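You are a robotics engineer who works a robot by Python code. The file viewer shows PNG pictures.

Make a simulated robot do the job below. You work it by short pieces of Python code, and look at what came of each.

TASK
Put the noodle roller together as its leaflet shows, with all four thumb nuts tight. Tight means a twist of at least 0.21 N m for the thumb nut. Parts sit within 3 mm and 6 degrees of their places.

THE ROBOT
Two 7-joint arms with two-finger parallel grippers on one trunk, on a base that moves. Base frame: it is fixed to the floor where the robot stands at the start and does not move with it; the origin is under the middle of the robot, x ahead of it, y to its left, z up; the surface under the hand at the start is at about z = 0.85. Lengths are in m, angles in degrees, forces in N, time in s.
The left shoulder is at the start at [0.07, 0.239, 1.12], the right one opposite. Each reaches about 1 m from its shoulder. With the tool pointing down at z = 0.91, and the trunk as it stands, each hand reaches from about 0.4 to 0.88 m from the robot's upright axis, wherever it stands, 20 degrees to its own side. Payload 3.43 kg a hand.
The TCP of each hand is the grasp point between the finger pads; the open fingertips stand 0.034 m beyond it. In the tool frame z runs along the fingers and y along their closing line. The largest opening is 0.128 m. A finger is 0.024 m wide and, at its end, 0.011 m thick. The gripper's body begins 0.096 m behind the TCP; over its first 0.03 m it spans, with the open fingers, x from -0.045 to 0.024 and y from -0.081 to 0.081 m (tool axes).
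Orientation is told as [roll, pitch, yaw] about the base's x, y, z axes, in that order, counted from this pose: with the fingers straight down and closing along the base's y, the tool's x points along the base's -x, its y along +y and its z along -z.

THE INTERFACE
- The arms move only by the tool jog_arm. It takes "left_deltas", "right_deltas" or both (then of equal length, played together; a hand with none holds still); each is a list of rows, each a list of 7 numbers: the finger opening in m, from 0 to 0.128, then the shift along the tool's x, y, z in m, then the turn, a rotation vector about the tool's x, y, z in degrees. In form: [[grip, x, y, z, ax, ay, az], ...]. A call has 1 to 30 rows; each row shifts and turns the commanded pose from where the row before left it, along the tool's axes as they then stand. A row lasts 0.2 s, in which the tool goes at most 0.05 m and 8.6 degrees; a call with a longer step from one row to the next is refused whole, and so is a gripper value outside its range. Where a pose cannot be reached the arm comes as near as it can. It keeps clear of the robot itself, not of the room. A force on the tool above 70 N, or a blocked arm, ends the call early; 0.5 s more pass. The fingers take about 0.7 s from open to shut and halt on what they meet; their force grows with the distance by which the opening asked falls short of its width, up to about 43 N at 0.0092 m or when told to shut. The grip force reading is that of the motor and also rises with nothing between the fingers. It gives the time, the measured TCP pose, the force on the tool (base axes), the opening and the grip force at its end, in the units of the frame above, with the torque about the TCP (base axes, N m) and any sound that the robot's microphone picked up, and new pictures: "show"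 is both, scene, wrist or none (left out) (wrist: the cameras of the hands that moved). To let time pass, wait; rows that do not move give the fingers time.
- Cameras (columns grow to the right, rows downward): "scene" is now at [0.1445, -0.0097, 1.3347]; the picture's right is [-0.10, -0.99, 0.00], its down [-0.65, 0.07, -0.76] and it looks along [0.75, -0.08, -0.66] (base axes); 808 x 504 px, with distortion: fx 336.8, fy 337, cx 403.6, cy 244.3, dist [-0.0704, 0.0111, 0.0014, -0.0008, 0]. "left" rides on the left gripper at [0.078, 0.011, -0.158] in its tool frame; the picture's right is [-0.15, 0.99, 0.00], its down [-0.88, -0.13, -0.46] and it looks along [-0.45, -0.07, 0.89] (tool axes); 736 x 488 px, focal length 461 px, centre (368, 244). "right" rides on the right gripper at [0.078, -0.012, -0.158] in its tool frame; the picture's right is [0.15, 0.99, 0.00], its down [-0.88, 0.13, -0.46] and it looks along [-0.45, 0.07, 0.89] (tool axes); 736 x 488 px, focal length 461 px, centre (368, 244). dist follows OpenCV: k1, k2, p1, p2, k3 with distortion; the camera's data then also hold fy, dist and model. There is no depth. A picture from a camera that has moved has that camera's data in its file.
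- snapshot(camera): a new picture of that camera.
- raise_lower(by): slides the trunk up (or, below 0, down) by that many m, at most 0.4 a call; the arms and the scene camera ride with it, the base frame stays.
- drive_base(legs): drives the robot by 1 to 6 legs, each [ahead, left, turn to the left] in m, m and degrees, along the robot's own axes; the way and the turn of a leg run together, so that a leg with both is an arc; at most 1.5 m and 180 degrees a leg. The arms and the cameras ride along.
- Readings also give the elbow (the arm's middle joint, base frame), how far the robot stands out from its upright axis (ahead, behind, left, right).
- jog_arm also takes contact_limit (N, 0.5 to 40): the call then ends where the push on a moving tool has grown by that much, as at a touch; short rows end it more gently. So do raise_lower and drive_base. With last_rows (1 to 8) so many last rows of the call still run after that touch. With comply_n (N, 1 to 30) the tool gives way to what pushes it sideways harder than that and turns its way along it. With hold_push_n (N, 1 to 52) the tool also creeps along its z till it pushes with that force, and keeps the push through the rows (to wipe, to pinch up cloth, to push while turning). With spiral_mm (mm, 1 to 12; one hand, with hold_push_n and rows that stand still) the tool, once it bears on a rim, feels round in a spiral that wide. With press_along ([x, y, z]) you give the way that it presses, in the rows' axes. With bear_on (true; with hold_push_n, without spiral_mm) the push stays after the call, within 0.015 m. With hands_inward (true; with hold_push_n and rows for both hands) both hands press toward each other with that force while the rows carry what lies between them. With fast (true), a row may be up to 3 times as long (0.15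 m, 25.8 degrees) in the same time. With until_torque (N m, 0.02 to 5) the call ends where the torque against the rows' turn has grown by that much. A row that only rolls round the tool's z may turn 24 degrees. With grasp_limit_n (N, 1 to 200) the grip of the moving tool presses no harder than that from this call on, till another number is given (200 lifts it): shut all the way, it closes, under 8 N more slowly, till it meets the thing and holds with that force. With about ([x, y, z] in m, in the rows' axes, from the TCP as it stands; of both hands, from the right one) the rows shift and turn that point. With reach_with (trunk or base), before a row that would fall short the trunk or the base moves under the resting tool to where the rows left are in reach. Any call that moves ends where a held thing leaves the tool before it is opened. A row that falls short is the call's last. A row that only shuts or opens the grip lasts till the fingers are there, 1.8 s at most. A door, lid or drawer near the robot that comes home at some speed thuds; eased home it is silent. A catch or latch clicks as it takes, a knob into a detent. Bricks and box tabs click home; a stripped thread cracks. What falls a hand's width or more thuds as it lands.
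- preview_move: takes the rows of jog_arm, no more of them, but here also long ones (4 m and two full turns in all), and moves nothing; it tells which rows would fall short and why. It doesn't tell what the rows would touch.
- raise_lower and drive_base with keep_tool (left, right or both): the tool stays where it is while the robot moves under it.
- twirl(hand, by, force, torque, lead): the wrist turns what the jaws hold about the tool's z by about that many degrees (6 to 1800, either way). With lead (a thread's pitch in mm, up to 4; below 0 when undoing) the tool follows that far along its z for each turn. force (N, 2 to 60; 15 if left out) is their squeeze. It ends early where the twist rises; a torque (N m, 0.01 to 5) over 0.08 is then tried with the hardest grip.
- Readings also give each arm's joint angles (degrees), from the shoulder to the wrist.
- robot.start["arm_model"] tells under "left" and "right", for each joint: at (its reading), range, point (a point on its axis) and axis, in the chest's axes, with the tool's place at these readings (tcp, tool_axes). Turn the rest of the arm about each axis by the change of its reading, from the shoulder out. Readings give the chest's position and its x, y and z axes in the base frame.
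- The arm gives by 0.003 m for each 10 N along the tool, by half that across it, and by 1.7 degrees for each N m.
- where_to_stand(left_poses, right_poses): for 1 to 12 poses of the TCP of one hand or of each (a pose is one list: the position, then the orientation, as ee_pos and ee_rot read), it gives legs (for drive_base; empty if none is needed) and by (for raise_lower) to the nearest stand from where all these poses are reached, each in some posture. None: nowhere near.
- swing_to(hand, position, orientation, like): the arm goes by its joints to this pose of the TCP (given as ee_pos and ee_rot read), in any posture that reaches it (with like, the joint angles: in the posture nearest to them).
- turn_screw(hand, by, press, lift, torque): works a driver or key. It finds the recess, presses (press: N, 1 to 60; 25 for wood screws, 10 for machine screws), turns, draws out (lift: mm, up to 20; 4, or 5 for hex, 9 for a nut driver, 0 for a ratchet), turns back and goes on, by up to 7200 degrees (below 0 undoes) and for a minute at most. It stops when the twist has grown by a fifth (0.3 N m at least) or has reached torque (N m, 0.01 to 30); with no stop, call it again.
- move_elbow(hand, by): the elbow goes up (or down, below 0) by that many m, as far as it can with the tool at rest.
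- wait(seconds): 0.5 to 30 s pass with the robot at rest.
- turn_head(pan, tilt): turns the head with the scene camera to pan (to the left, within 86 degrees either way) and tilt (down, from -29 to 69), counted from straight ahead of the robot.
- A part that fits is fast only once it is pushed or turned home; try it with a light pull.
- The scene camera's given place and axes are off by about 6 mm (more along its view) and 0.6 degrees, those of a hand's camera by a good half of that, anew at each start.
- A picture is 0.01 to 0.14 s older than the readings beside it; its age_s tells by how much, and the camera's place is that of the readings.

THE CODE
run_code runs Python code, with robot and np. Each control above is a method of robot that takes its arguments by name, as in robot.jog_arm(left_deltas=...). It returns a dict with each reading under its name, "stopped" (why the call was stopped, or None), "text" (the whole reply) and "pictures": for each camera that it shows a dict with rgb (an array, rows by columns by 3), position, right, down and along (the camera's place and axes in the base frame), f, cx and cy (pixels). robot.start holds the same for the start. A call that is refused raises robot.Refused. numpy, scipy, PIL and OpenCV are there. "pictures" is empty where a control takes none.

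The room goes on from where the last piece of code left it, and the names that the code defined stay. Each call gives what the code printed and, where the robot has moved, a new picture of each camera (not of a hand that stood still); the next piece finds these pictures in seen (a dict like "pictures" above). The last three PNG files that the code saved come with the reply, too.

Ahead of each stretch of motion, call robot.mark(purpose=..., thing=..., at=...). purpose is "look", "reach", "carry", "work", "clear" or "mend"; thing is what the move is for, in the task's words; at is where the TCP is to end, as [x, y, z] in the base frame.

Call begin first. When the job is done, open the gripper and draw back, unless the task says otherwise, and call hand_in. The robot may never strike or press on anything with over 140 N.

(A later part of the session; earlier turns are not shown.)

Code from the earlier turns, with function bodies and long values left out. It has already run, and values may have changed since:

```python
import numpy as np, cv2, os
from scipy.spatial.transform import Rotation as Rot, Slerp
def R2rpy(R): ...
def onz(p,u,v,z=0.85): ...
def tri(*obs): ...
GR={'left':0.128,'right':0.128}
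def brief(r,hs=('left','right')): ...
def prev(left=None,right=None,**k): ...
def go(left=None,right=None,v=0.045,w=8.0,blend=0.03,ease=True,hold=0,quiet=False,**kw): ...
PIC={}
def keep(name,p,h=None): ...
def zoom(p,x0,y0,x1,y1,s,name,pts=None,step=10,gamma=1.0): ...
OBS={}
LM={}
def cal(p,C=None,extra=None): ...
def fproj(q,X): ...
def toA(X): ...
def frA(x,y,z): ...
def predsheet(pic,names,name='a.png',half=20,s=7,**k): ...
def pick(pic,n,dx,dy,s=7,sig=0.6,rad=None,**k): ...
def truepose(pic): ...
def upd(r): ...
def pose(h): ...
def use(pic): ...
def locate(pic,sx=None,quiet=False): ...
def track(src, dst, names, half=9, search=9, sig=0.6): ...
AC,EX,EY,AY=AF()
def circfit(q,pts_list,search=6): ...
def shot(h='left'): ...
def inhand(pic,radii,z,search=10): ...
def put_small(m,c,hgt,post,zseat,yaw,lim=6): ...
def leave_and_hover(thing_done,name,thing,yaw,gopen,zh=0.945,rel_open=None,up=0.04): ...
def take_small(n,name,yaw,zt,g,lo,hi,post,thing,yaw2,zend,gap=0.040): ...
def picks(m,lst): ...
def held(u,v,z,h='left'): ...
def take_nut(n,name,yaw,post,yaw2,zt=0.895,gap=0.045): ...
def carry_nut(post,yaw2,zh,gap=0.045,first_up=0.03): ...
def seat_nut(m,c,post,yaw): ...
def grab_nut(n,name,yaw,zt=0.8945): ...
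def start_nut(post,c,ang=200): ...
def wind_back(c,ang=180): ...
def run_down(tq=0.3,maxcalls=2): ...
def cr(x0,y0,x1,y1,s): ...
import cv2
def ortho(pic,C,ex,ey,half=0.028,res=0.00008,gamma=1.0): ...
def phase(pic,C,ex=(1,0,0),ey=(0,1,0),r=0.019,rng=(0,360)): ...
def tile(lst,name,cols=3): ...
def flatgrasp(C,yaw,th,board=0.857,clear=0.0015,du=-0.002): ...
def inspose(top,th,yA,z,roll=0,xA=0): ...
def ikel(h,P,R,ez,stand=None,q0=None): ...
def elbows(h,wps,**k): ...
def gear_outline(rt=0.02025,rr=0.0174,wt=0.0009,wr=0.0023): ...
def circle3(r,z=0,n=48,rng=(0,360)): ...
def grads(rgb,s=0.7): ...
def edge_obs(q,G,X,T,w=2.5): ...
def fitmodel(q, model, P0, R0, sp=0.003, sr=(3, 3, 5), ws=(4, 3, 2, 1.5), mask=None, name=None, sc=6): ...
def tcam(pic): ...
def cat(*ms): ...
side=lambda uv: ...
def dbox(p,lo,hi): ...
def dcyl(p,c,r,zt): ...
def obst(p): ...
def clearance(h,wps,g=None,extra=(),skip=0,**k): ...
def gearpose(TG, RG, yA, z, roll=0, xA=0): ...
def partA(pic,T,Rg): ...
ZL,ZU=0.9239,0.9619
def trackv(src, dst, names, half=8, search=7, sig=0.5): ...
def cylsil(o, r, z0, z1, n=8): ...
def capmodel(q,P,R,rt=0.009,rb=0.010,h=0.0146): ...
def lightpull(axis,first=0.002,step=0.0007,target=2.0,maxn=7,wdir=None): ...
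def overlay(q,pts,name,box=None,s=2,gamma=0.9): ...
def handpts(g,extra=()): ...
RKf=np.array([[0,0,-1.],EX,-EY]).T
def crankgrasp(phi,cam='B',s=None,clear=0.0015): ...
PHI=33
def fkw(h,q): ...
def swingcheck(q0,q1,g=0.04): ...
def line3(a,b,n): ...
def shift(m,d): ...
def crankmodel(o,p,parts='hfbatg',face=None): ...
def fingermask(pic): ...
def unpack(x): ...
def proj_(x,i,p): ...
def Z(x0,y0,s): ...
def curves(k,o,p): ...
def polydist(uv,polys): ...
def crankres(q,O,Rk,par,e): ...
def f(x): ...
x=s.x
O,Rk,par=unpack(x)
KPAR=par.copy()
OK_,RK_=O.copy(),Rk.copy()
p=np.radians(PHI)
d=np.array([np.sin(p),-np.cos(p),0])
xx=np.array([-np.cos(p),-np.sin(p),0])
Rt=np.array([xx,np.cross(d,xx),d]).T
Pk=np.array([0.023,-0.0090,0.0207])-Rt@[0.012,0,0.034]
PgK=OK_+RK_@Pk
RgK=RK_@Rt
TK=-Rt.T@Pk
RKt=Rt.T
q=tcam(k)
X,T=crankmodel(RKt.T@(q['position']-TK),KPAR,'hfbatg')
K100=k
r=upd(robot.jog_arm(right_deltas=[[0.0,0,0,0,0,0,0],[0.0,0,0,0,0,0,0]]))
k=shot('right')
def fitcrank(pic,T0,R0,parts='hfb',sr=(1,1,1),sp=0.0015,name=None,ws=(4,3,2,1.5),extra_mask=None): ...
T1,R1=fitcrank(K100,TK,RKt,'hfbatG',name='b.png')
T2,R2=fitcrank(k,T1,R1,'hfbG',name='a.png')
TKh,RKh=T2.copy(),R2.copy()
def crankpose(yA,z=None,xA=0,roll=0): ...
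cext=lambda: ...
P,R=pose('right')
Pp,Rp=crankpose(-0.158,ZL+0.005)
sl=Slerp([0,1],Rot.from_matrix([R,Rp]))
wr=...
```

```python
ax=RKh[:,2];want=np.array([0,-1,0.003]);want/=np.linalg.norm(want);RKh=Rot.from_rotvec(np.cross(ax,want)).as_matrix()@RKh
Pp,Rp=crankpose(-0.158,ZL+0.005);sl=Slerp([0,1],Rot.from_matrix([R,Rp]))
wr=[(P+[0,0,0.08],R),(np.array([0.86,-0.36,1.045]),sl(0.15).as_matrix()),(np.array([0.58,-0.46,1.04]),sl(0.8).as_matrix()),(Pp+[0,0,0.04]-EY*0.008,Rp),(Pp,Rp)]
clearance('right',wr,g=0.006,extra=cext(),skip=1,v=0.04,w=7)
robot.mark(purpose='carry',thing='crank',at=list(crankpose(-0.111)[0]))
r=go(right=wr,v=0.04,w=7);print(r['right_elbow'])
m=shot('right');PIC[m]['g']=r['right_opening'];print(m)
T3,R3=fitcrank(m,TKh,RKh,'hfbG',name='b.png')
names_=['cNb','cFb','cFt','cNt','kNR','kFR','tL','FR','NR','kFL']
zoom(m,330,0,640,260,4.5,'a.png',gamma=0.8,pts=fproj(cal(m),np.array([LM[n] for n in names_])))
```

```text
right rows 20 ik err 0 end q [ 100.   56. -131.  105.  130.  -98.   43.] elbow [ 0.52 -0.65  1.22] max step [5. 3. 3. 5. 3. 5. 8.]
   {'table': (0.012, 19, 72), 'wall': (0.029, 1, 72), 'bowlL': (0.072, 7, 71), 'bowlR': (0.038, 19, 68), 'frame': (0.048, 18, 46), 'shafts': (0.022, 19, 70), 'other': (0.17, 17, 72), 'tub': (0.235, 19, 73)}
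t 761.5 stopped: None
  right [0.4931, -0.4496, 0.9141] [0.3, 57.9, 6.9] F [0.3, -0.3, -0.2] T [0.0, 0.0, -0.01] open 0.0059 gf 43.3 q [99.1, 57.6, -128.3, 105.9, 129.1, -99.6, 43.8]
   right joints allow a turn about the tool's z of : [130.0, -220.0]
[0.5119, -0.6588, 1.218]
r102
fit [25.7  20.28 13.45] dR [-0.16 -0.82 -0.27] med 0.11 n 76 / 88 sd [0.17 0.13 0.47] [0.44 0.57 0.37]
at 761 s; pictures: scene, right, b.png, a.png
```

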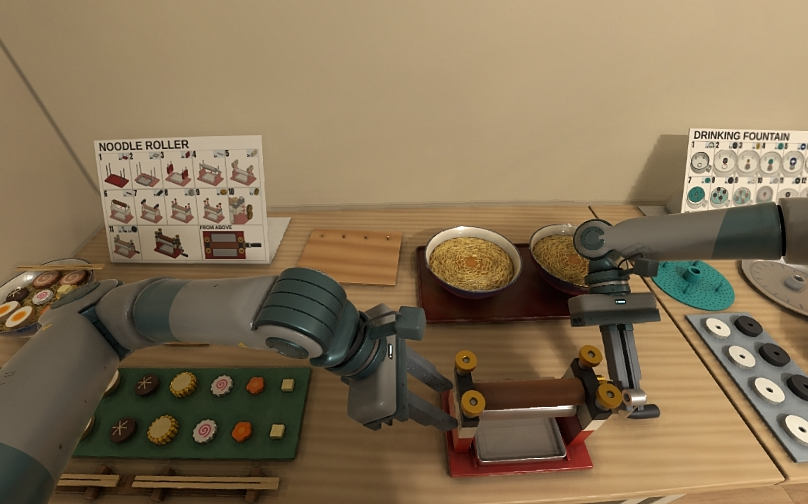

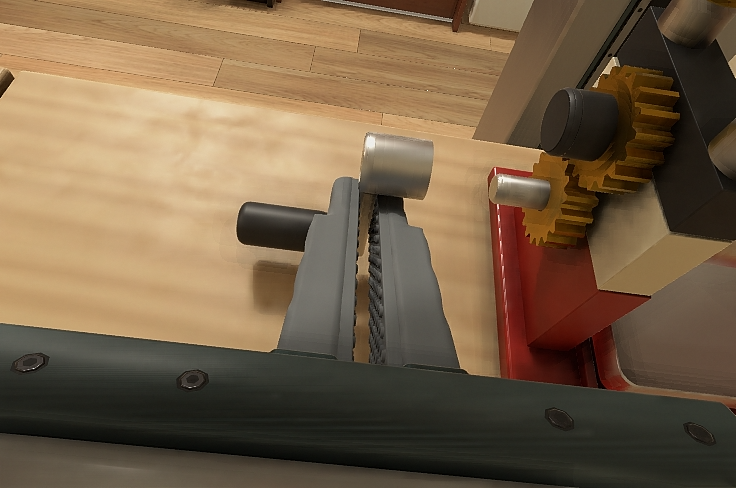

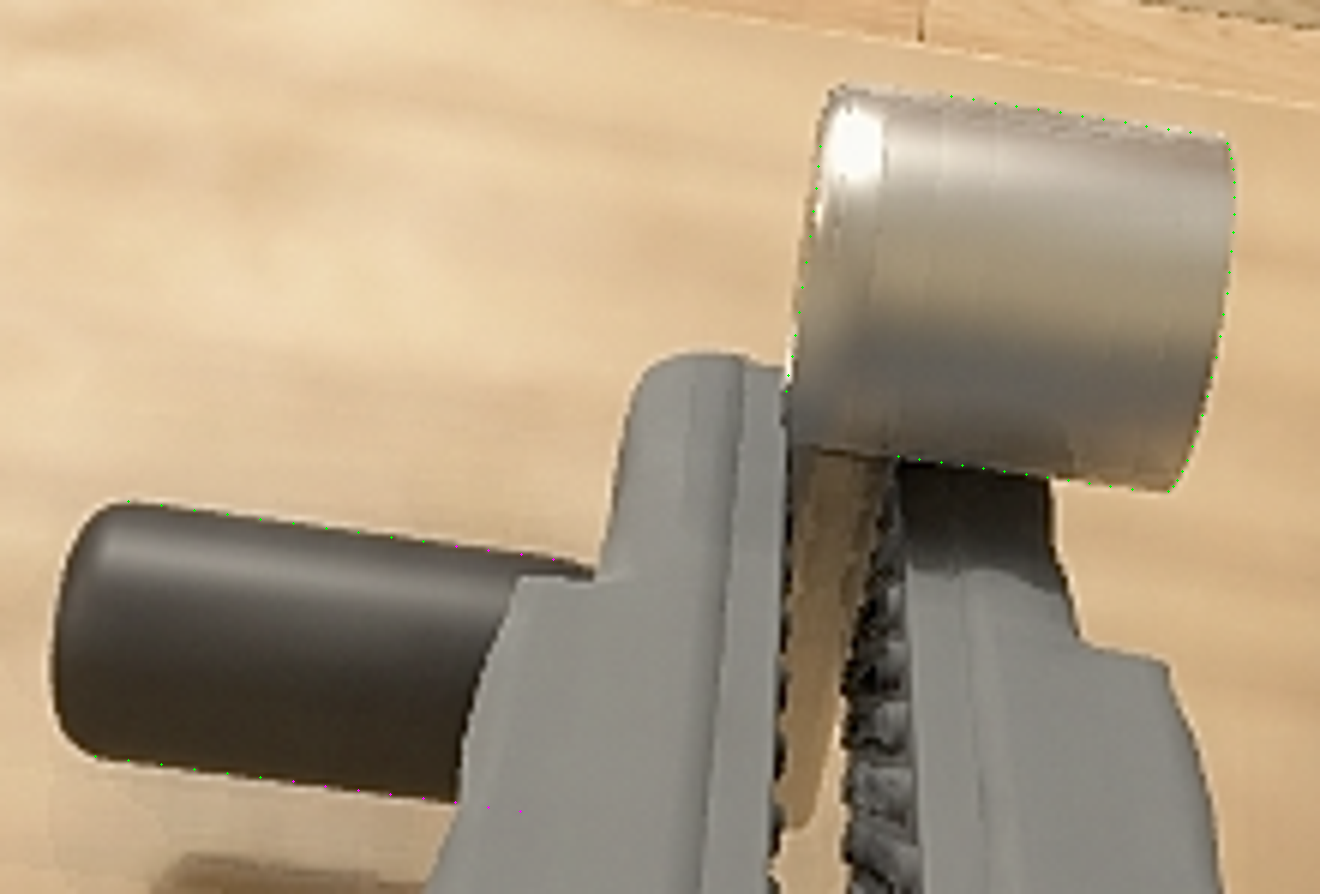

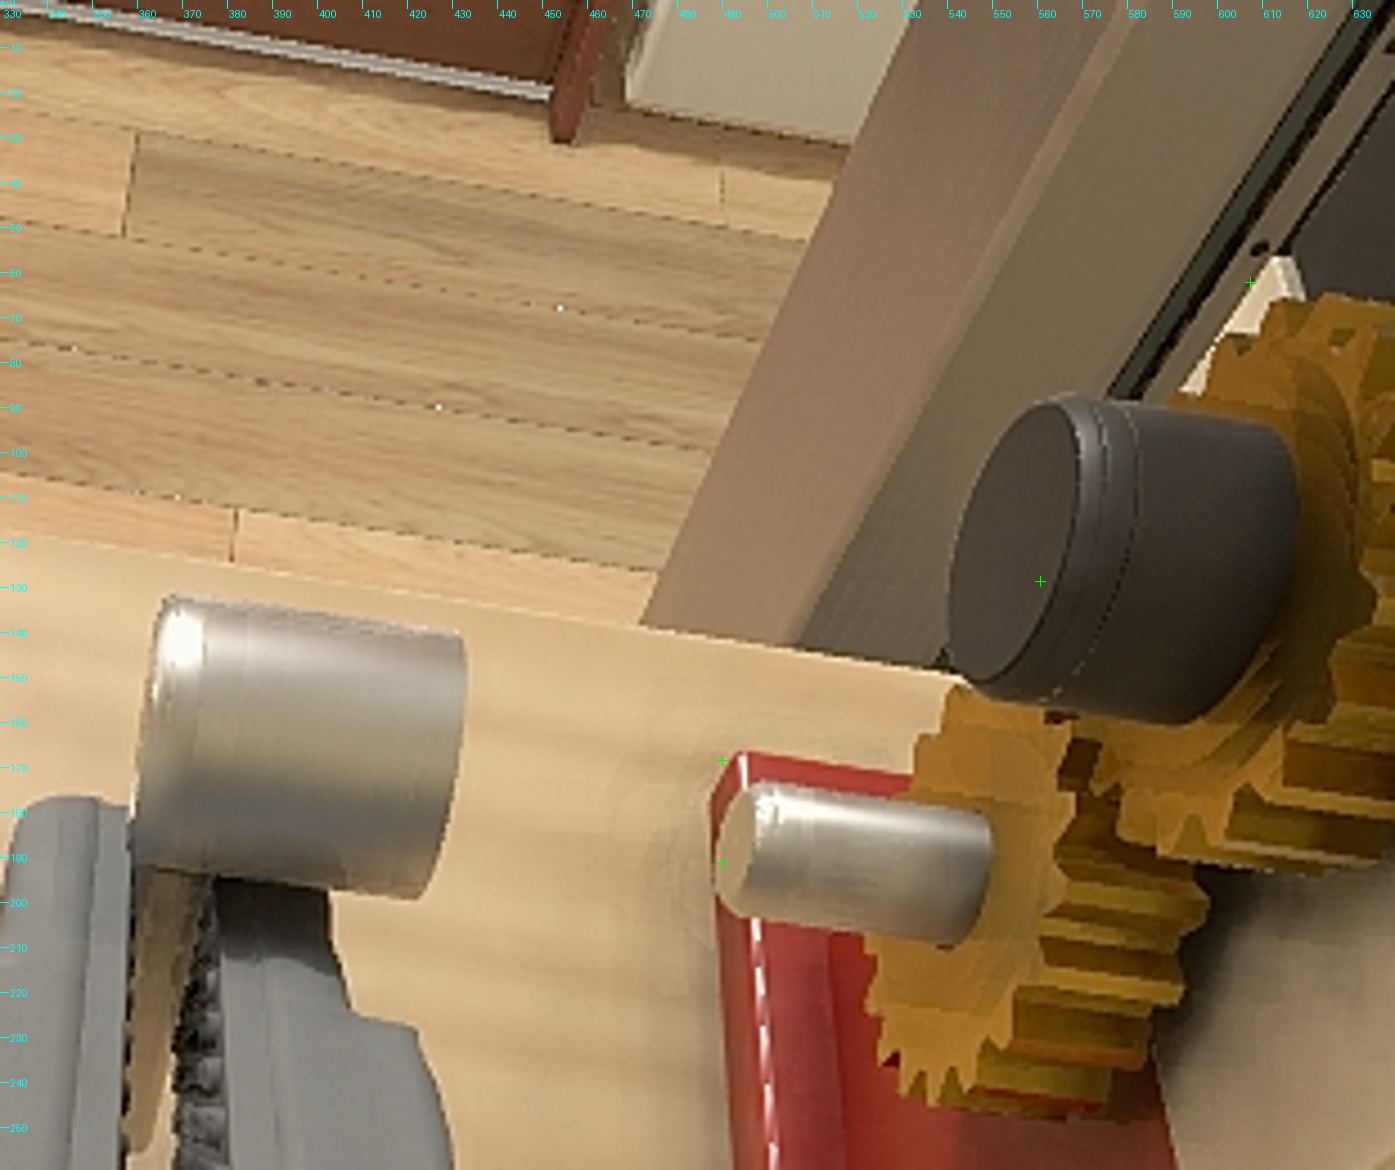

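```python
zoom(m,560,190,736,320,7,'a.png',gamma=0.9,pts=fproj(cal(m),np.array([LM[n] for n in names_])))
keep('s11',robot.snapshot(camera='scene')['pictures']['scene'],'scene')
zoom('s11',570,335,670,430,13,'b.png',gamma=0.9,pts=fproj(cal('s11'),np.array([LM[n] for n in ['FR','NR']])))
predsheet('s11',['FL','NL','FR','NR','kFL','kNL','kFR','kNR'],'c.png',half=14,s=11,cols=4,gamma=0.9)
```

```text
at 761 s; pictures: a.png, b.png, c.png
```

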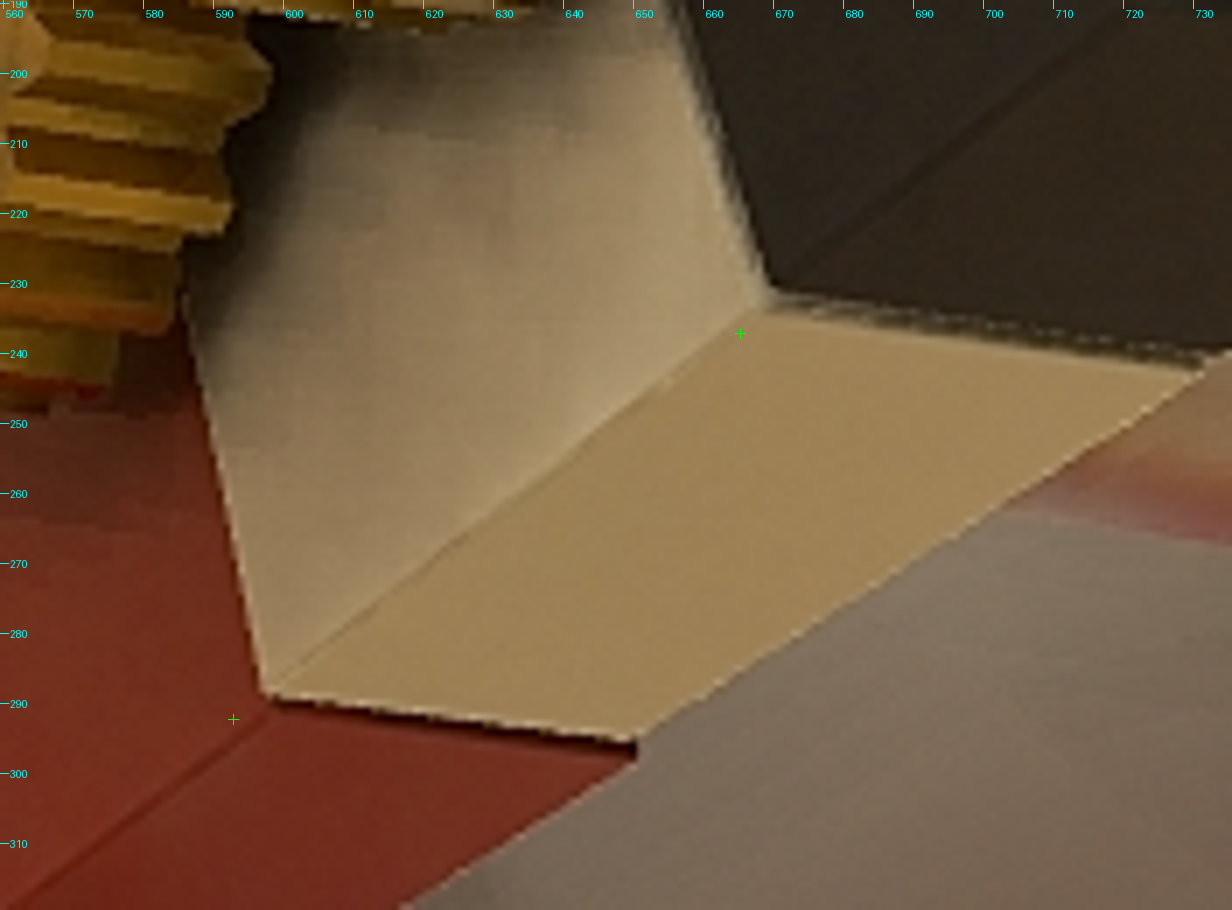

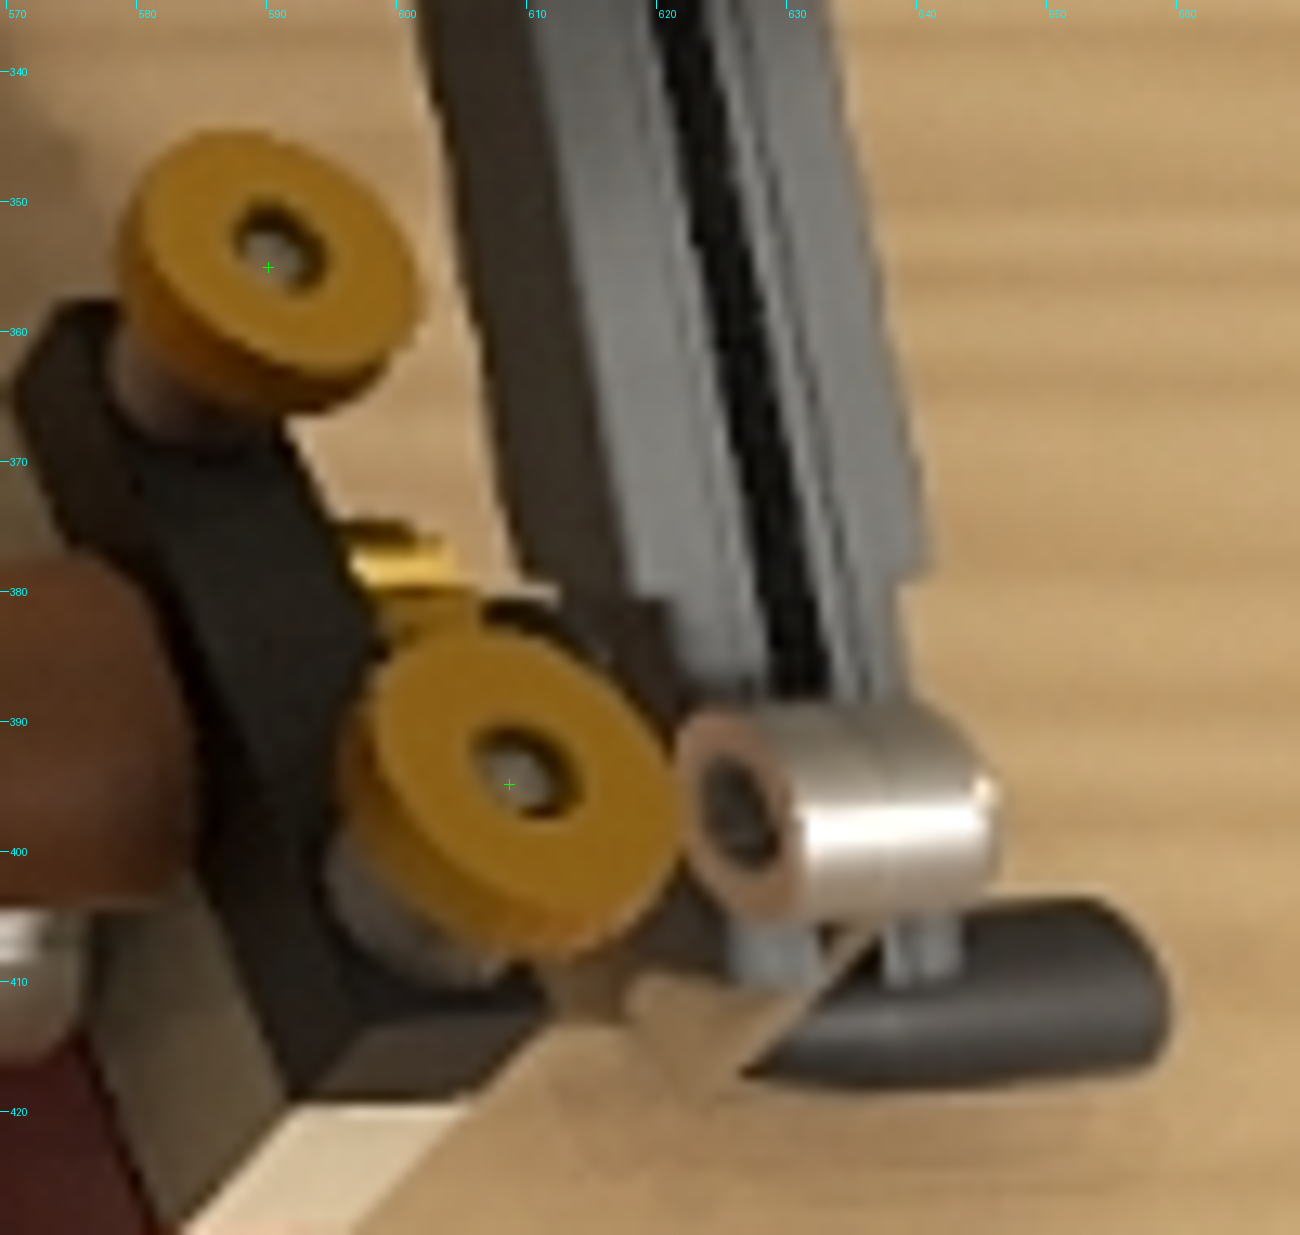

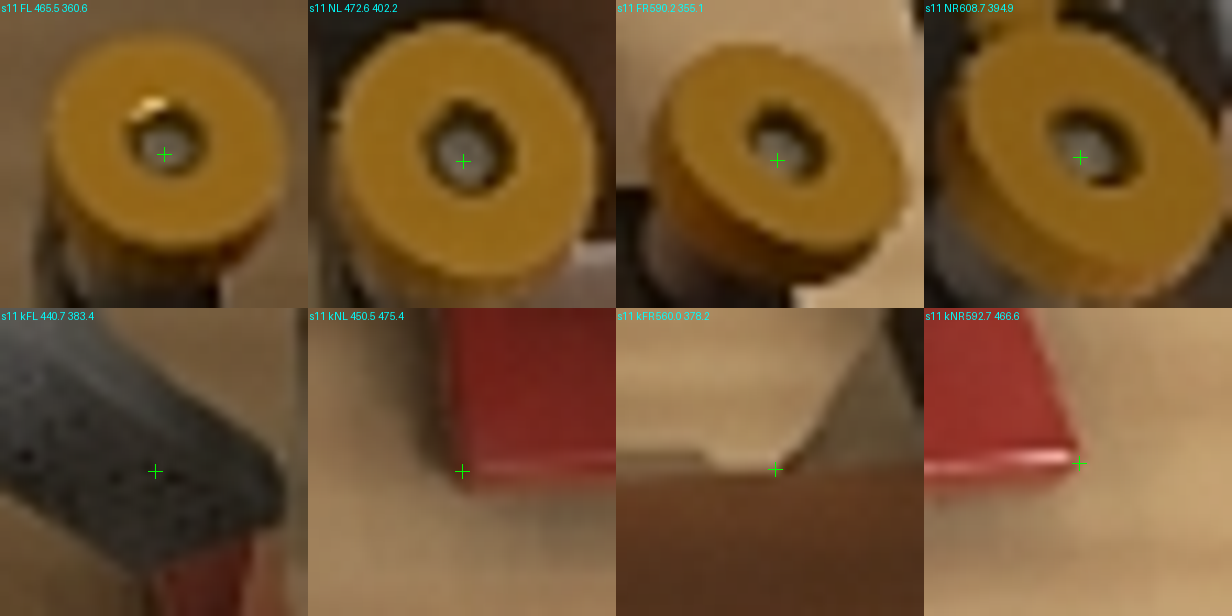

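```python
picks('s11',[('FL',2,-6),('NL',1,-7),('FR',2,-8),('NR',5,-6),('kNL',3,-5),('kNR',-1,-7)]);locate('s11')
for n_,uv,sg in[('tL',(493.0,188.7),0.7),('kNR',(494.5,166.3),0.9),('cFb',(597.0,288.6),0.7),('cFt',(668.3,233.3),0.9)]: OBS[(m,n_)]=(np.array(uv),sg)
locate(m)
P,R=truepose(m)
def crankA(pic,T,Rk):
    P,R=truepose(pic);c=toA(P+R@T);a=-R@Rk[:,2];arm=R@Rk[:,0]
    print('bore face (A)',(c*1e3).round(1),'axis off x,z',np.degrees([a@EX,a[2]]).round(2),'arm from plumb',round(np.degrees(np.arctan2(arm@EX,-arm[2])),1));return c
crankA(m,TKh,RKh);crankA(m,T3,R3)
uvh=fproj(tcam(m),T3)[0];X,e=tri((cal(m),*uvh),(cal('s11'),626.2,397.0));print('crossed',(toA(X)*1e3).round(1),e,'in tool',(R.T@(X-P)*1e3).round(2))
print('shaft tip from this view at axis height',toA(onz(cal(m),493.0,188.7,ZL))*1e3)
```

```text
s11 extra [0.  0.1 0.1] [-0.07 -0.03  0.03] {'FL': 0.0, 'NL': 0.1, 'FR': 0.1, 'NR': 0.2, 'kNL': 0.2, 'kNR': 0.3}
r102 extra [-0.2  0.7 -0.4] [-0.12 -0.34  0.11] {'tL': 0.3, 'kNR': 1.5, 'cFb': 0.8, 'cFt': 0.9}
bore face (A) [   0.1 -159.5  929. ] axis off x,z [-0.49  0.05] arm from plumb 0.0
bore face (A) [  -0.7 -159.4  927.8] axis off x,z [-0.66 -0.77] arm from plumb -0.2
crossed [   0.1 -159.8  928.8] [0.0001, 0.0001] in tool [26.16 19.95 12.19]
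shaft tip from this view at axis height [   0.2413 -131.3148  923.9   ]
at 761 s; pictures: none, as the robot has not moved
```

```python
TKh=np.array([26.2,20.1,12.2])*1e-3
RKh=RKh@Rot.from_rotvec(Rot.from_matrix(RKh.T@R3).as_rotvec()*0.4).as_matrix()
use(m)
r=go(right=[crankpose(-0.147,xA=0.0002),crankpose(-0.1365,xA=0.0002)],v=0.007)
m2=shot('right');PIC[m2]['g']=r['right_opening'];print(m2)
names2=['tL','kNR','cFb','cFt']
predsheet(m2,names2,'b.png',half=14,s=11,cols=4,gamma=0.9)
zoom(m2,340,70,640,310,4.5,'a.png',gamma=0.9)
```

```text
seen pose [ 0.4931 -0.4505  0.9132] [-0.09 57.79  6.81]
t 762.8 stopped: None
  right [0.4902, -0.4273, 0.9079] [0.5, 57.9, 6.3] F [0.0, -0.3, -0.9] T [0.01, -0.04, -0.01] open 0.0059 gf 43.1 q [97.7, 55.6, -127.2, 106.3, 130.5, -97.3, 45.9]
   right joints allow a turn about the tool's z of : [130.0, -230.0]
r103
at 763 s; pictures: scene, right, b.png, a.png
```

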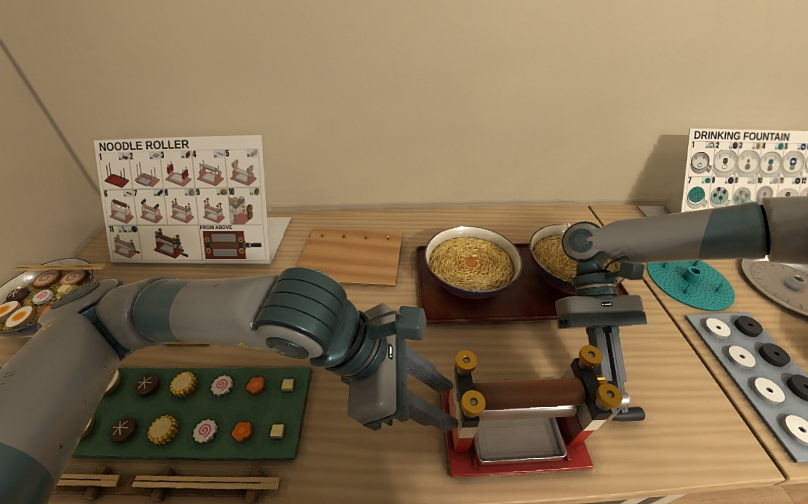

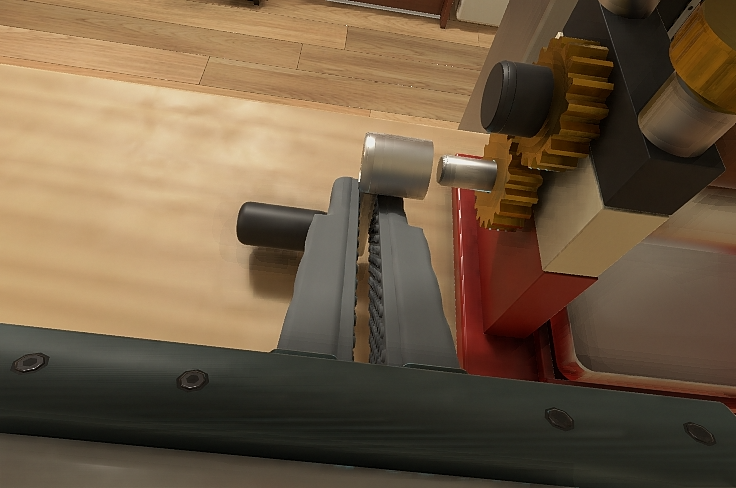

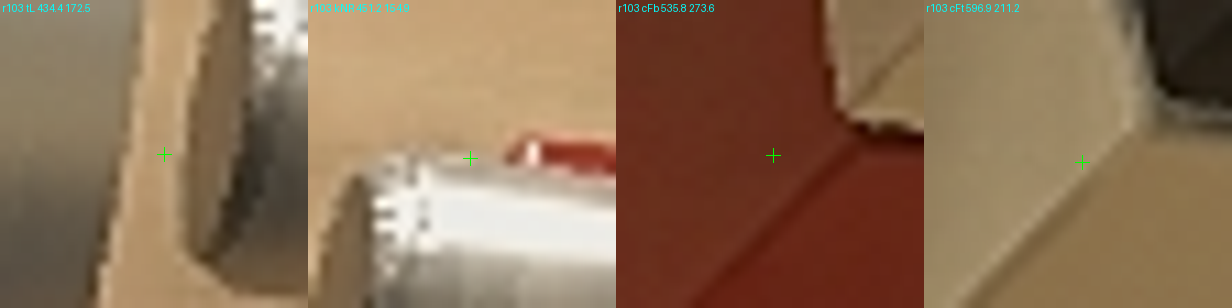

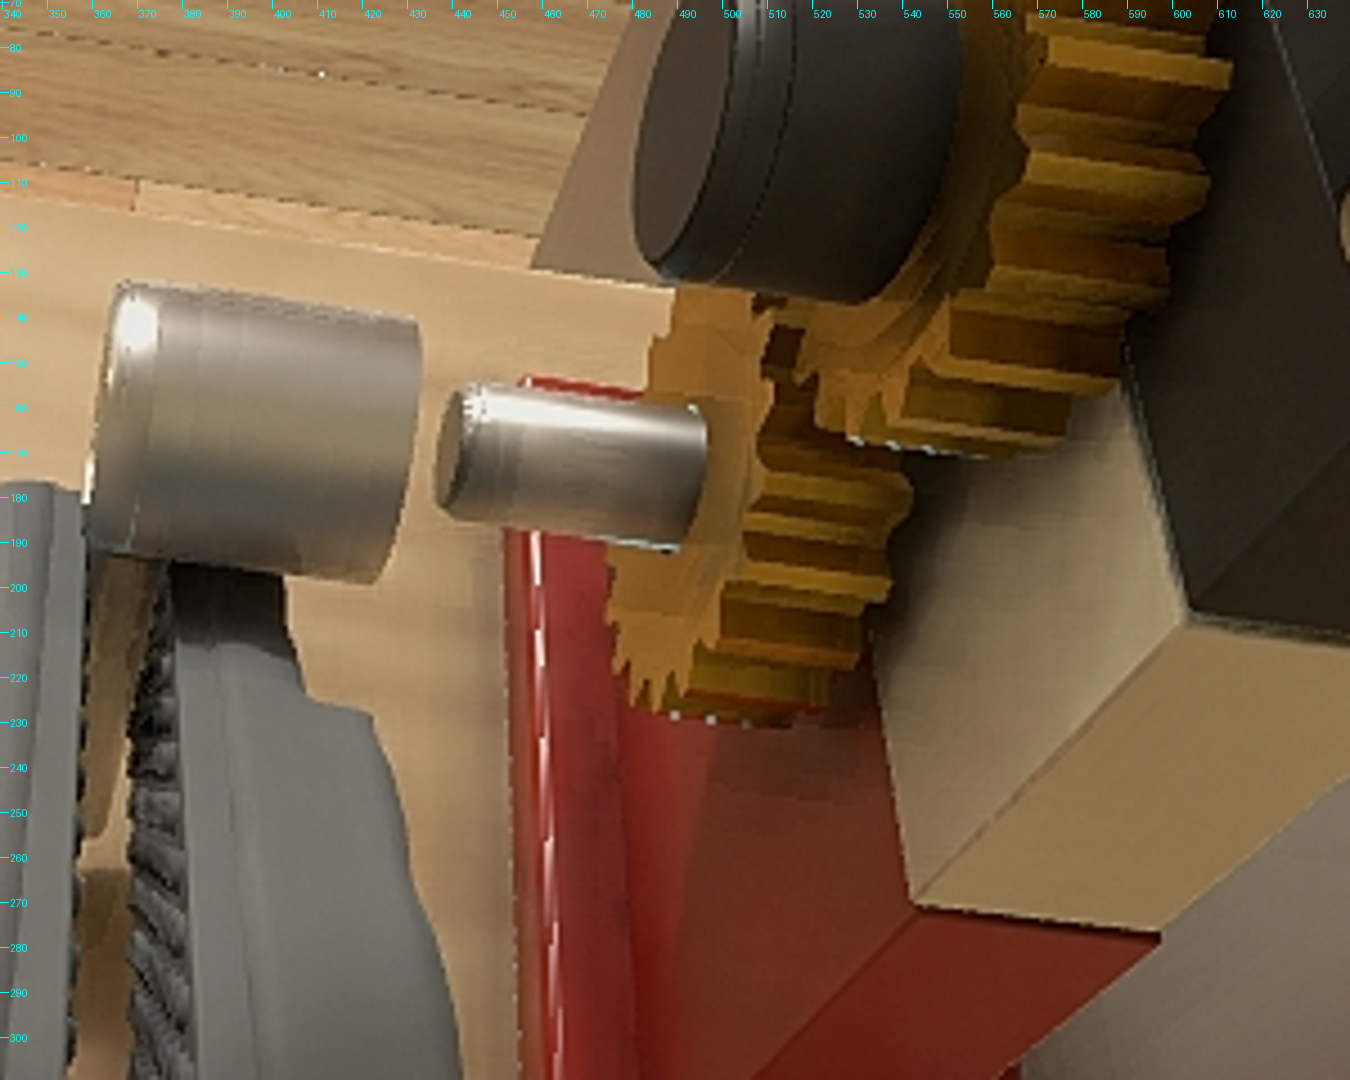

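```python
for n_,dx,dy,sg in[('tL',52,-24,0.7),('kNR',62,-24,0.9),('cFb',68,-35,0.7),('cFt',61,-42,0.9)]: pick(m2,n_,dx,dy,s=11,sig=sg)
locate(m2);c=crankA(m2,TKh,RKh)
keep('s12',robot.snapshot(camera='scene')['pictures']['scene'],'scene')
print(track('s11','s12',['FL','NL','FR','NR','kNL','kNR'],half=7,search=4,sig=0.4));locate('s12')
# follow the handle's end from the last scene picture
Pm,Rm=truepose(m);Pn,Rn=truepose(m2);hk=TKh+RKh@[KPAR[6],0,0.070]
u1=fproj(cal('s11'),Pm+Rm@hk)[0];u2=fproj(cal('s12'),Pn+Rn@hk)[0]
A_=cv2.resize(cv2.getRectSubPix(PIC['s11']['rgb'],(17,21),tuple(map(float,u1+[2,1]))),None,fx=8,fy=8,interpolation=cv2.INTER_CUBIC)
B_=cv2.resize(cv2.getRectSubPix(PIC['s12']['rgb'],(25,29),tuple(map(float,u2+[2,1]))),None,fx=8,fy=8,interpolation=cv2.INTER_CUBIC)
_,sc_,_,loc=cv2.minMaxLoc(cv2.matchTemplate(B_,A_,cv2.TM_CCOEFF_NORMED));dd=np.array(loc)/8-4;print('handle off by px',dd,round(sc_,3))
J=np.array([(fproj(cal('s12'),Pn+Rn@hk+v*1e-3)[0]-u2) for v in(EX,EY,np.array([0,0,1.]))]).T;print('px per mm',J.round(2))
```

```text
r103 extra [-0.4  0.6 -0.1] [-0.1  -0.49  0.1 ] {'tL': 0.4, 'kNR': 1.0, 'cFb': 0.7, 'cFt': 0.7}
bore face (A) [   0.6 -136.4  923.4] axis off x,z [ 0.29 -0.39] arm from plumb -0.2
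{'FL': ([0.0, -0.7], 0.98), 'NL': ([0.0, -0.7], 0.97), 'FR': ([0.0, -0.7], 0.96), 'NR': ([0.3, -0.7], 0.98), 'kNL': ([0.3, -0.7], 0.99), 'kNR': ([0.0, -0.7], 0.99)}
s12 extra [0.  0.1 0. ] [-0.07 -0.01  0.04] {'FL': 0.1, 'NL': 0.1, 'FR': 0.1, 'NR': 0.2, 'kNL': 0.2, 'kNR': 0.1}
handle off by px [-0.125 -0.125] 0.985
px per mm [[-0.31 -0.58  0.28]
 [-0.62  0.04 -0.26]]
at 763 s; pictures: none, as the robot has not moved
```

```python
use(m2)
robot.mark(purpose='work',thing='crank',at=list(crankpose(-0.110)[0]))
r=go(right=[crankpose(-0.1325,xA=0.0002),crankpose(-0.102,xA=0.0002)],v=0.003,contact_limit=12,ease=False,blend=0.001);brief(r,['left'])
m3=shot('right');PIC[m3]['g']=r['right_opening'];print(m3)
T4,R4=fitcrank(m3,TKh,RKh,'hbG',name='b.png')
zoom(m3,320,50,620,290,4.5,'a.png',gamma=0.9)
```

```text
seen pose [ 0.4908 -0.4278  0.9077] [-0.29 57.86  5.79]
t 765.9 stopped: stopped in row 12 (right hand): the force on the tool changed by as much as was asked; the commanded pose now lies on the row's line, as far along as the tool got
  right [0.4873, -0.401, 0.9088] [-0.1, 58.0, 6.8] F [0.9, -5.8, -2.5] T [-0.02, 0.02, 0.07] open 0.006 gf 43.2 q [96.7, 52.6, -125.7, 107.4, 131.7, -95.7, 48.8]
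   right joints allow a turn about the tool's z of : [130.0, -230.0]
   heard : snap
   stopped in row 12 (right hand) : the force on the tool changed by as much as was asked; the commanded pose now lies on the row's line, as far along as the tool got
t 765.9 stopped: stopped in row 12 (right hand): the force on the tool changed by as much as was asked; the commanded pose now lies on the row's line, as far along as the tool got
  left [0.4356, -0.1467, 0.9628] [0.3, 35.9, 96.4] F [0.5, 0.0, 0.3] T [-0.02, 0.04, 0.0] open 0.0428 gf 0.0 q [68.5, 22.9, -75.8, 139.5, -109.7, 73.8, 17.0]
   right joints allow a turn about the tool's z of : [130.0, -230.0]
   heard : snap
   stopped in row 12 (right hand) : the force on the tool changed by as much as was asked; the commanded pose now lies on the row's line, as far along as the tool got
r104
fit [25.54 20.3  13.49] dR [-0.02 -0.88 -0.23] med 0.19 n 52 / 64 sd [0.23 0.2  0.73] [0.64 0.9  0.41]
at 766 s; pictures: scene, right, b.png, a.png
```

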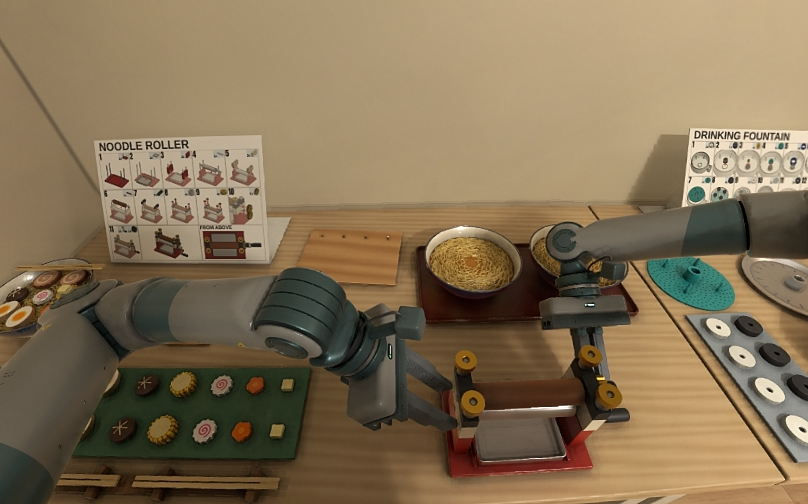

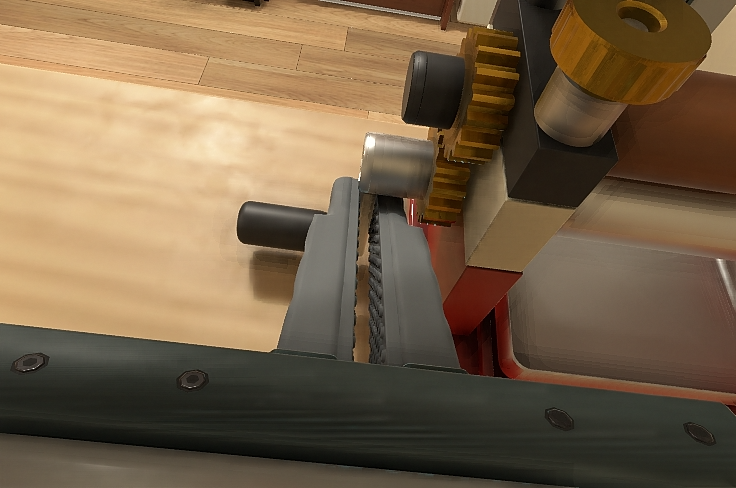

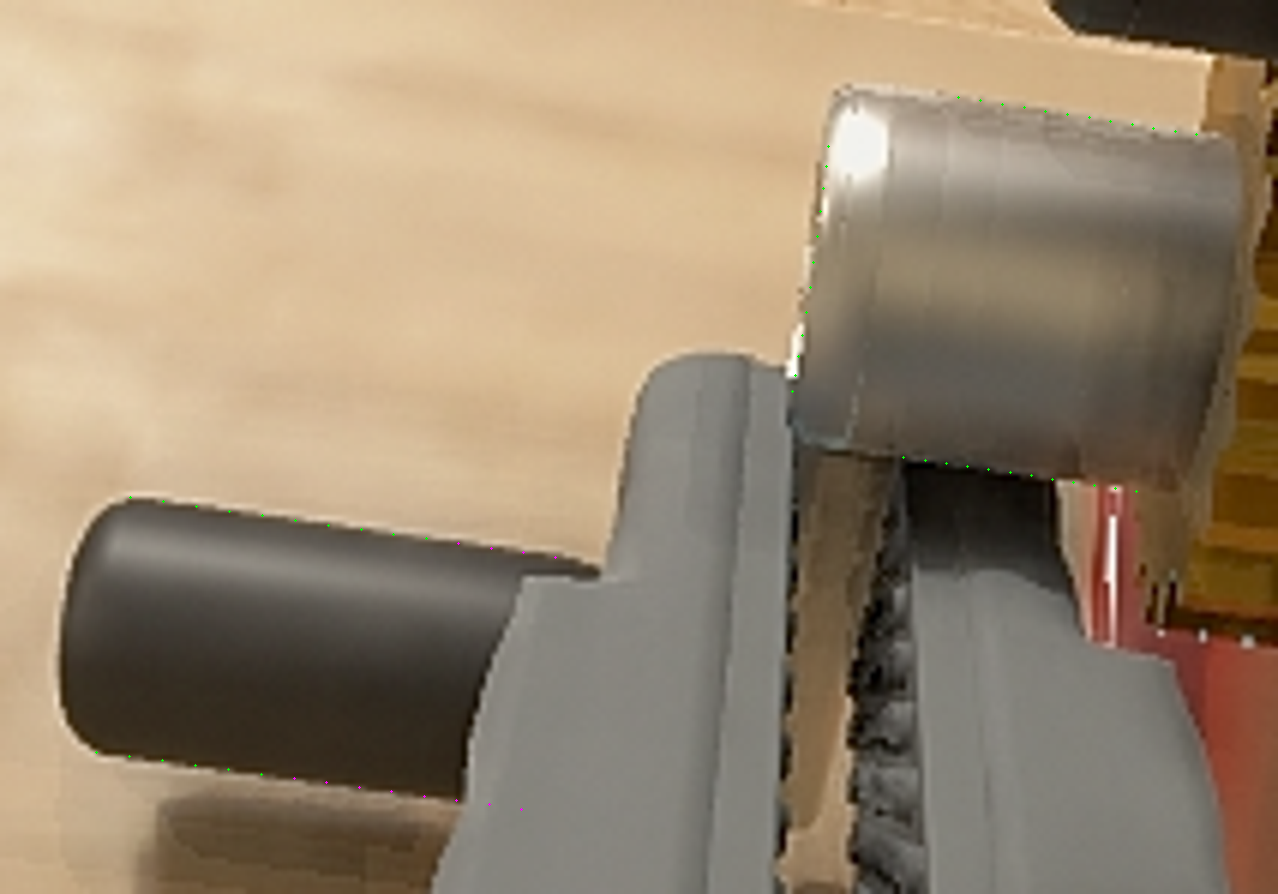

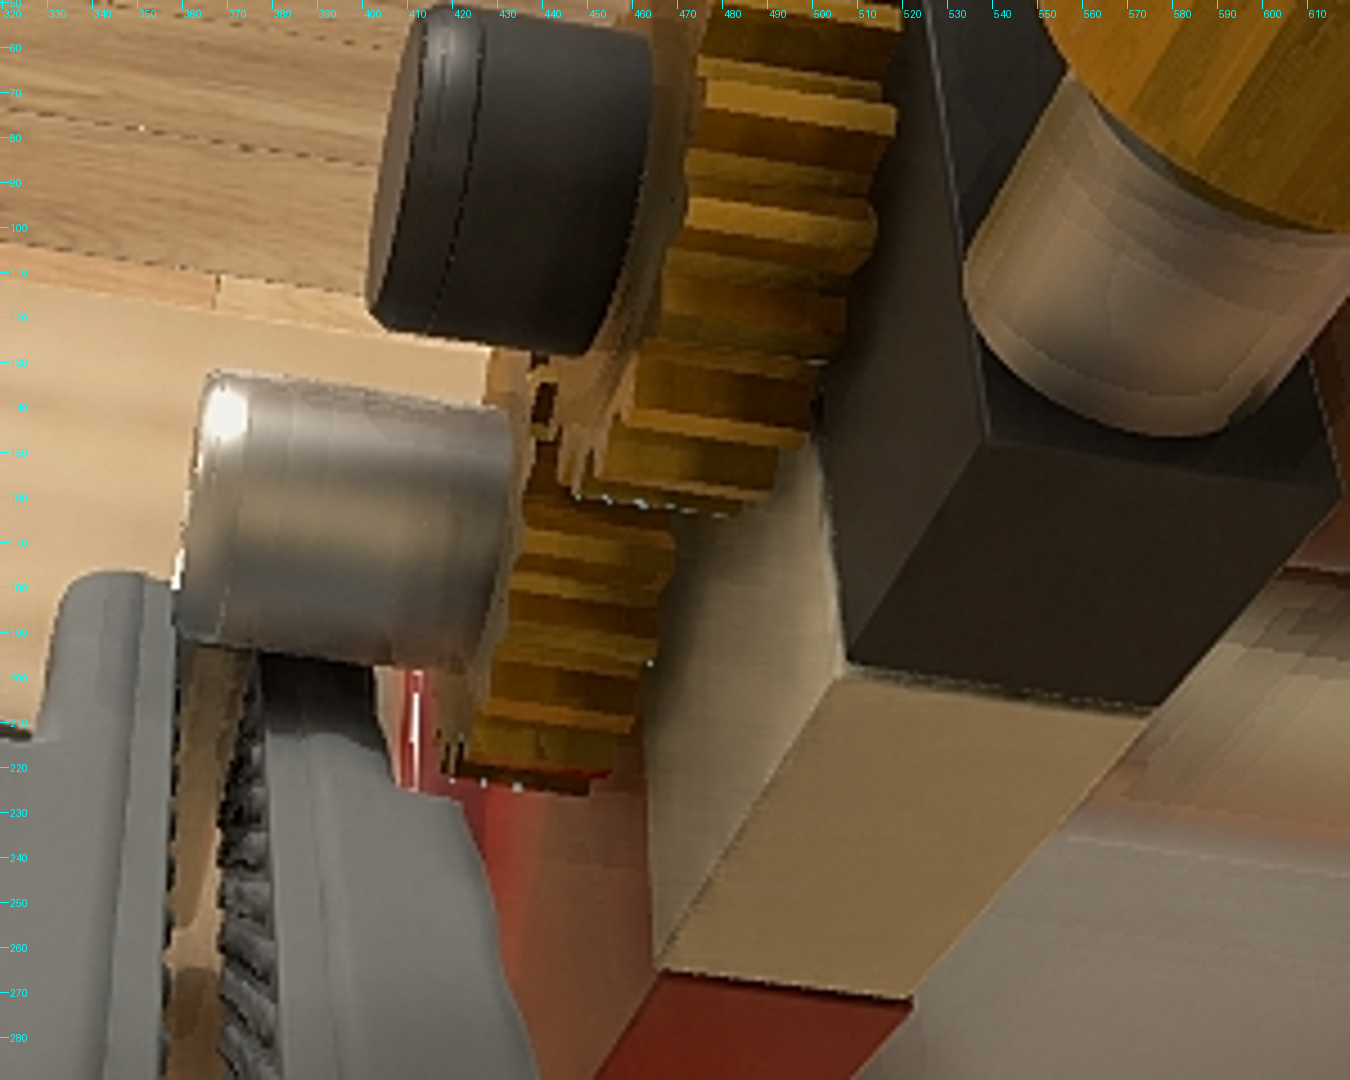

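```python
r=lightpull(-RKh[:,2],first=0.0012,step=0.0005,target=1.8,maxn=8)
m4=shot('right');PIC[m4]['g']=r['right_opening'];zoom(m4,320,50,620,290,4.5,'a.png',gamma=0.9);print(r['right_force'],r['right_ft_torque'])
```

```text
0 [  24.3 -129.8  909. ] F -1.9 mean -2.9 None
1 [  24.4 -129.8  909.1] F 0.3 mean -0.2 None
2 [  24.3 -129.9  909.1] F -0.1 mean 0.9 None
3 [  24.6 -130.2  909.8] F 1.2 mean 1.8 None
4 [  24.6 -130.8  909.8] F 2.3 mean 2.4 None
[-0.1, 2.3, 0.1] [-0.29, -0.02, -0.04]
at 770 s; pictures: scene, a.png
```

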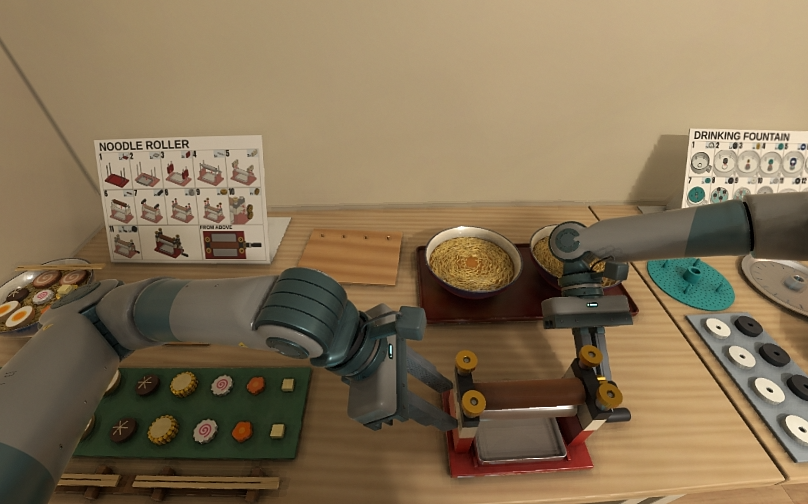

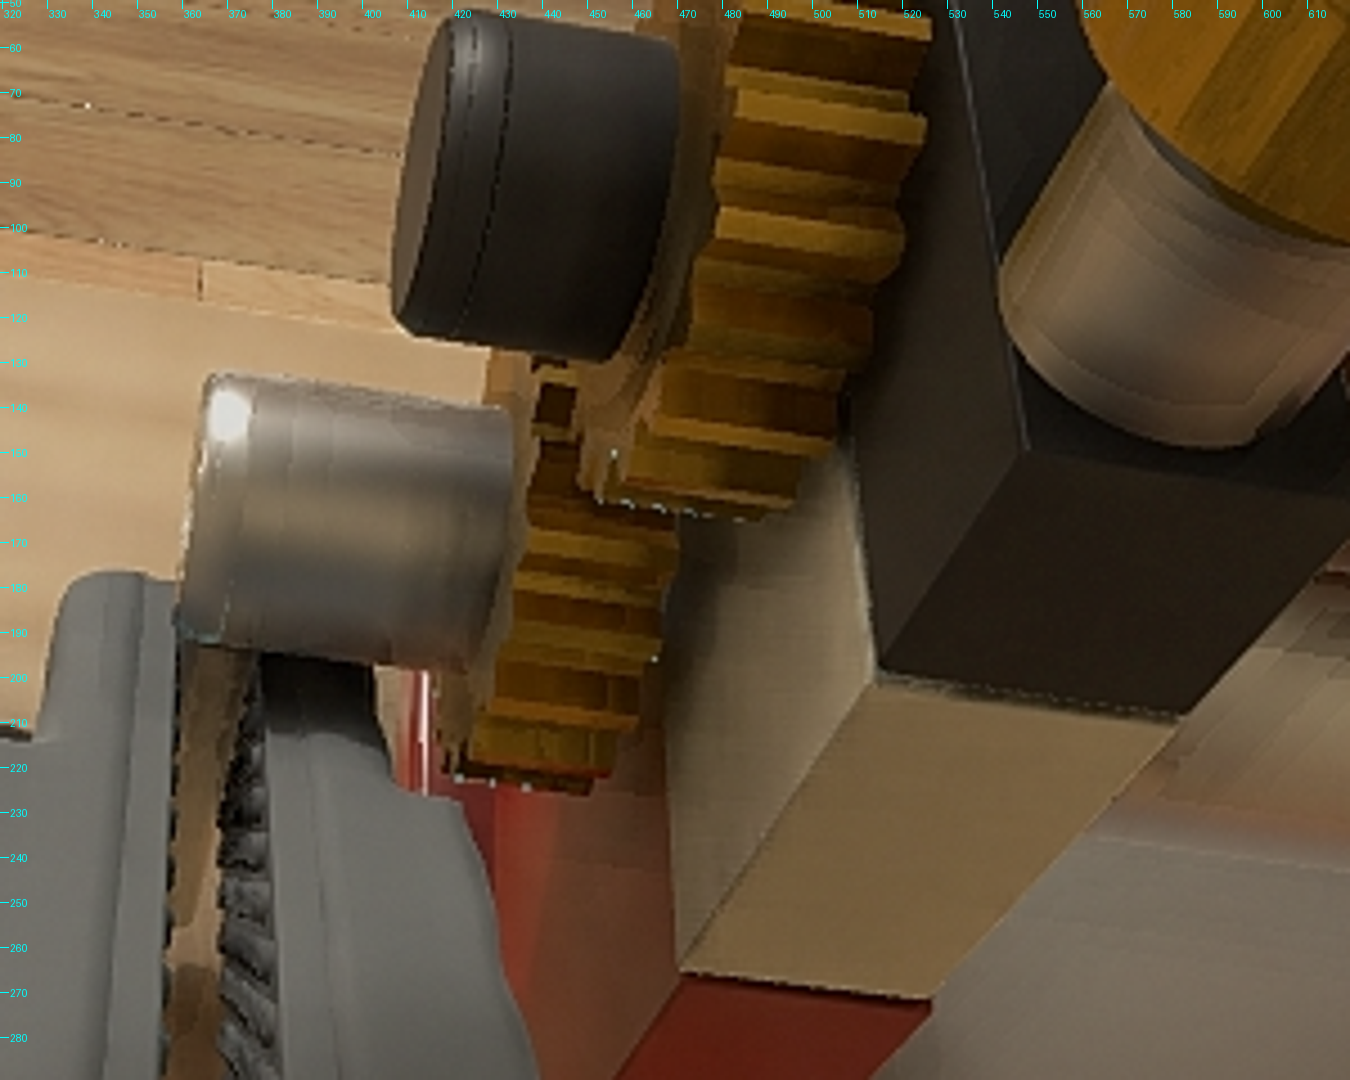

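```python
P,R=pose('right');Pl,Rl=pose('left')
Pend=P-R[:,2]*0.045+[0.0,-0.06,0.12]
robot.mark(purpose='clear',thing='crank',at=list(Pend))
r=upd(robot.jog_arm(right_deltas=[[0.012,0,-0.0003,0,0,0,0],[0.012,0,0,0,0,0,0]]));GR['right']=0.012;brief(r,['right'])
m5=shot('right');zoom(m5,220,50,620,290,3.5,'a.png',gamma=0.9)
P,R=pose('right')
wr=[(P-R[:,2]*0.045,R,0.012),(Pend,[0,40,AY],0.05)]
wl=[(Pl+EY*0.03+[0,0,0.01],Rl),(Pl+EY*0.06+[0.02,0,0.10],[0,20,AY+80],0.05)]
clearance('right',wr,skip=3,v=0.02,blend=0.015);elbows('left',wl);prev(left=wl,right=wr,v=0.02,blend=0.015)
```

```text
t 771.0 stopped: None
  right [0.4862, -0.4033, 0.9105] [1.6, 57.8, 7.5] F [0.6, -0.4, 0.1] T [0.02, -0.02, -0.02] open 0.0117 gf 0.0 q [96.7, 53.6, -125.5, 107.3, 131.6, -95.6, 48.0]
   right joints allow a turn about the tool's z of : [130.0, -230.0]
right rows 10 ik err 0 end q [ 117.   65. -120.  112.  129. -108.   52.] elbow [ 0.46 -0.7   1.28] max step [3. 2. 1. 2. 1. 2. 1.]
   {'table': (0.076, 3, 1), 'wall': (0.258, 3, 69), 'bowlL': (0.092, 3, 51), 'bowlR': (0.063, 3, 62), 'frame': (0.023, 3, 15), 'shafts': (0.019, 3, 7), 'other': (0.231, 3, 32), 'tub': (0.254, 3, 70)}
left end q [ 87.  23. -70. 132. -81.  86.   5.] max err 0.0 lowest elbow [0.44 0.33 1.06] end elbow [0.47 0.32 1.19]
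every row is in reach
at 771 s; pictures: scene, right, a.png
```

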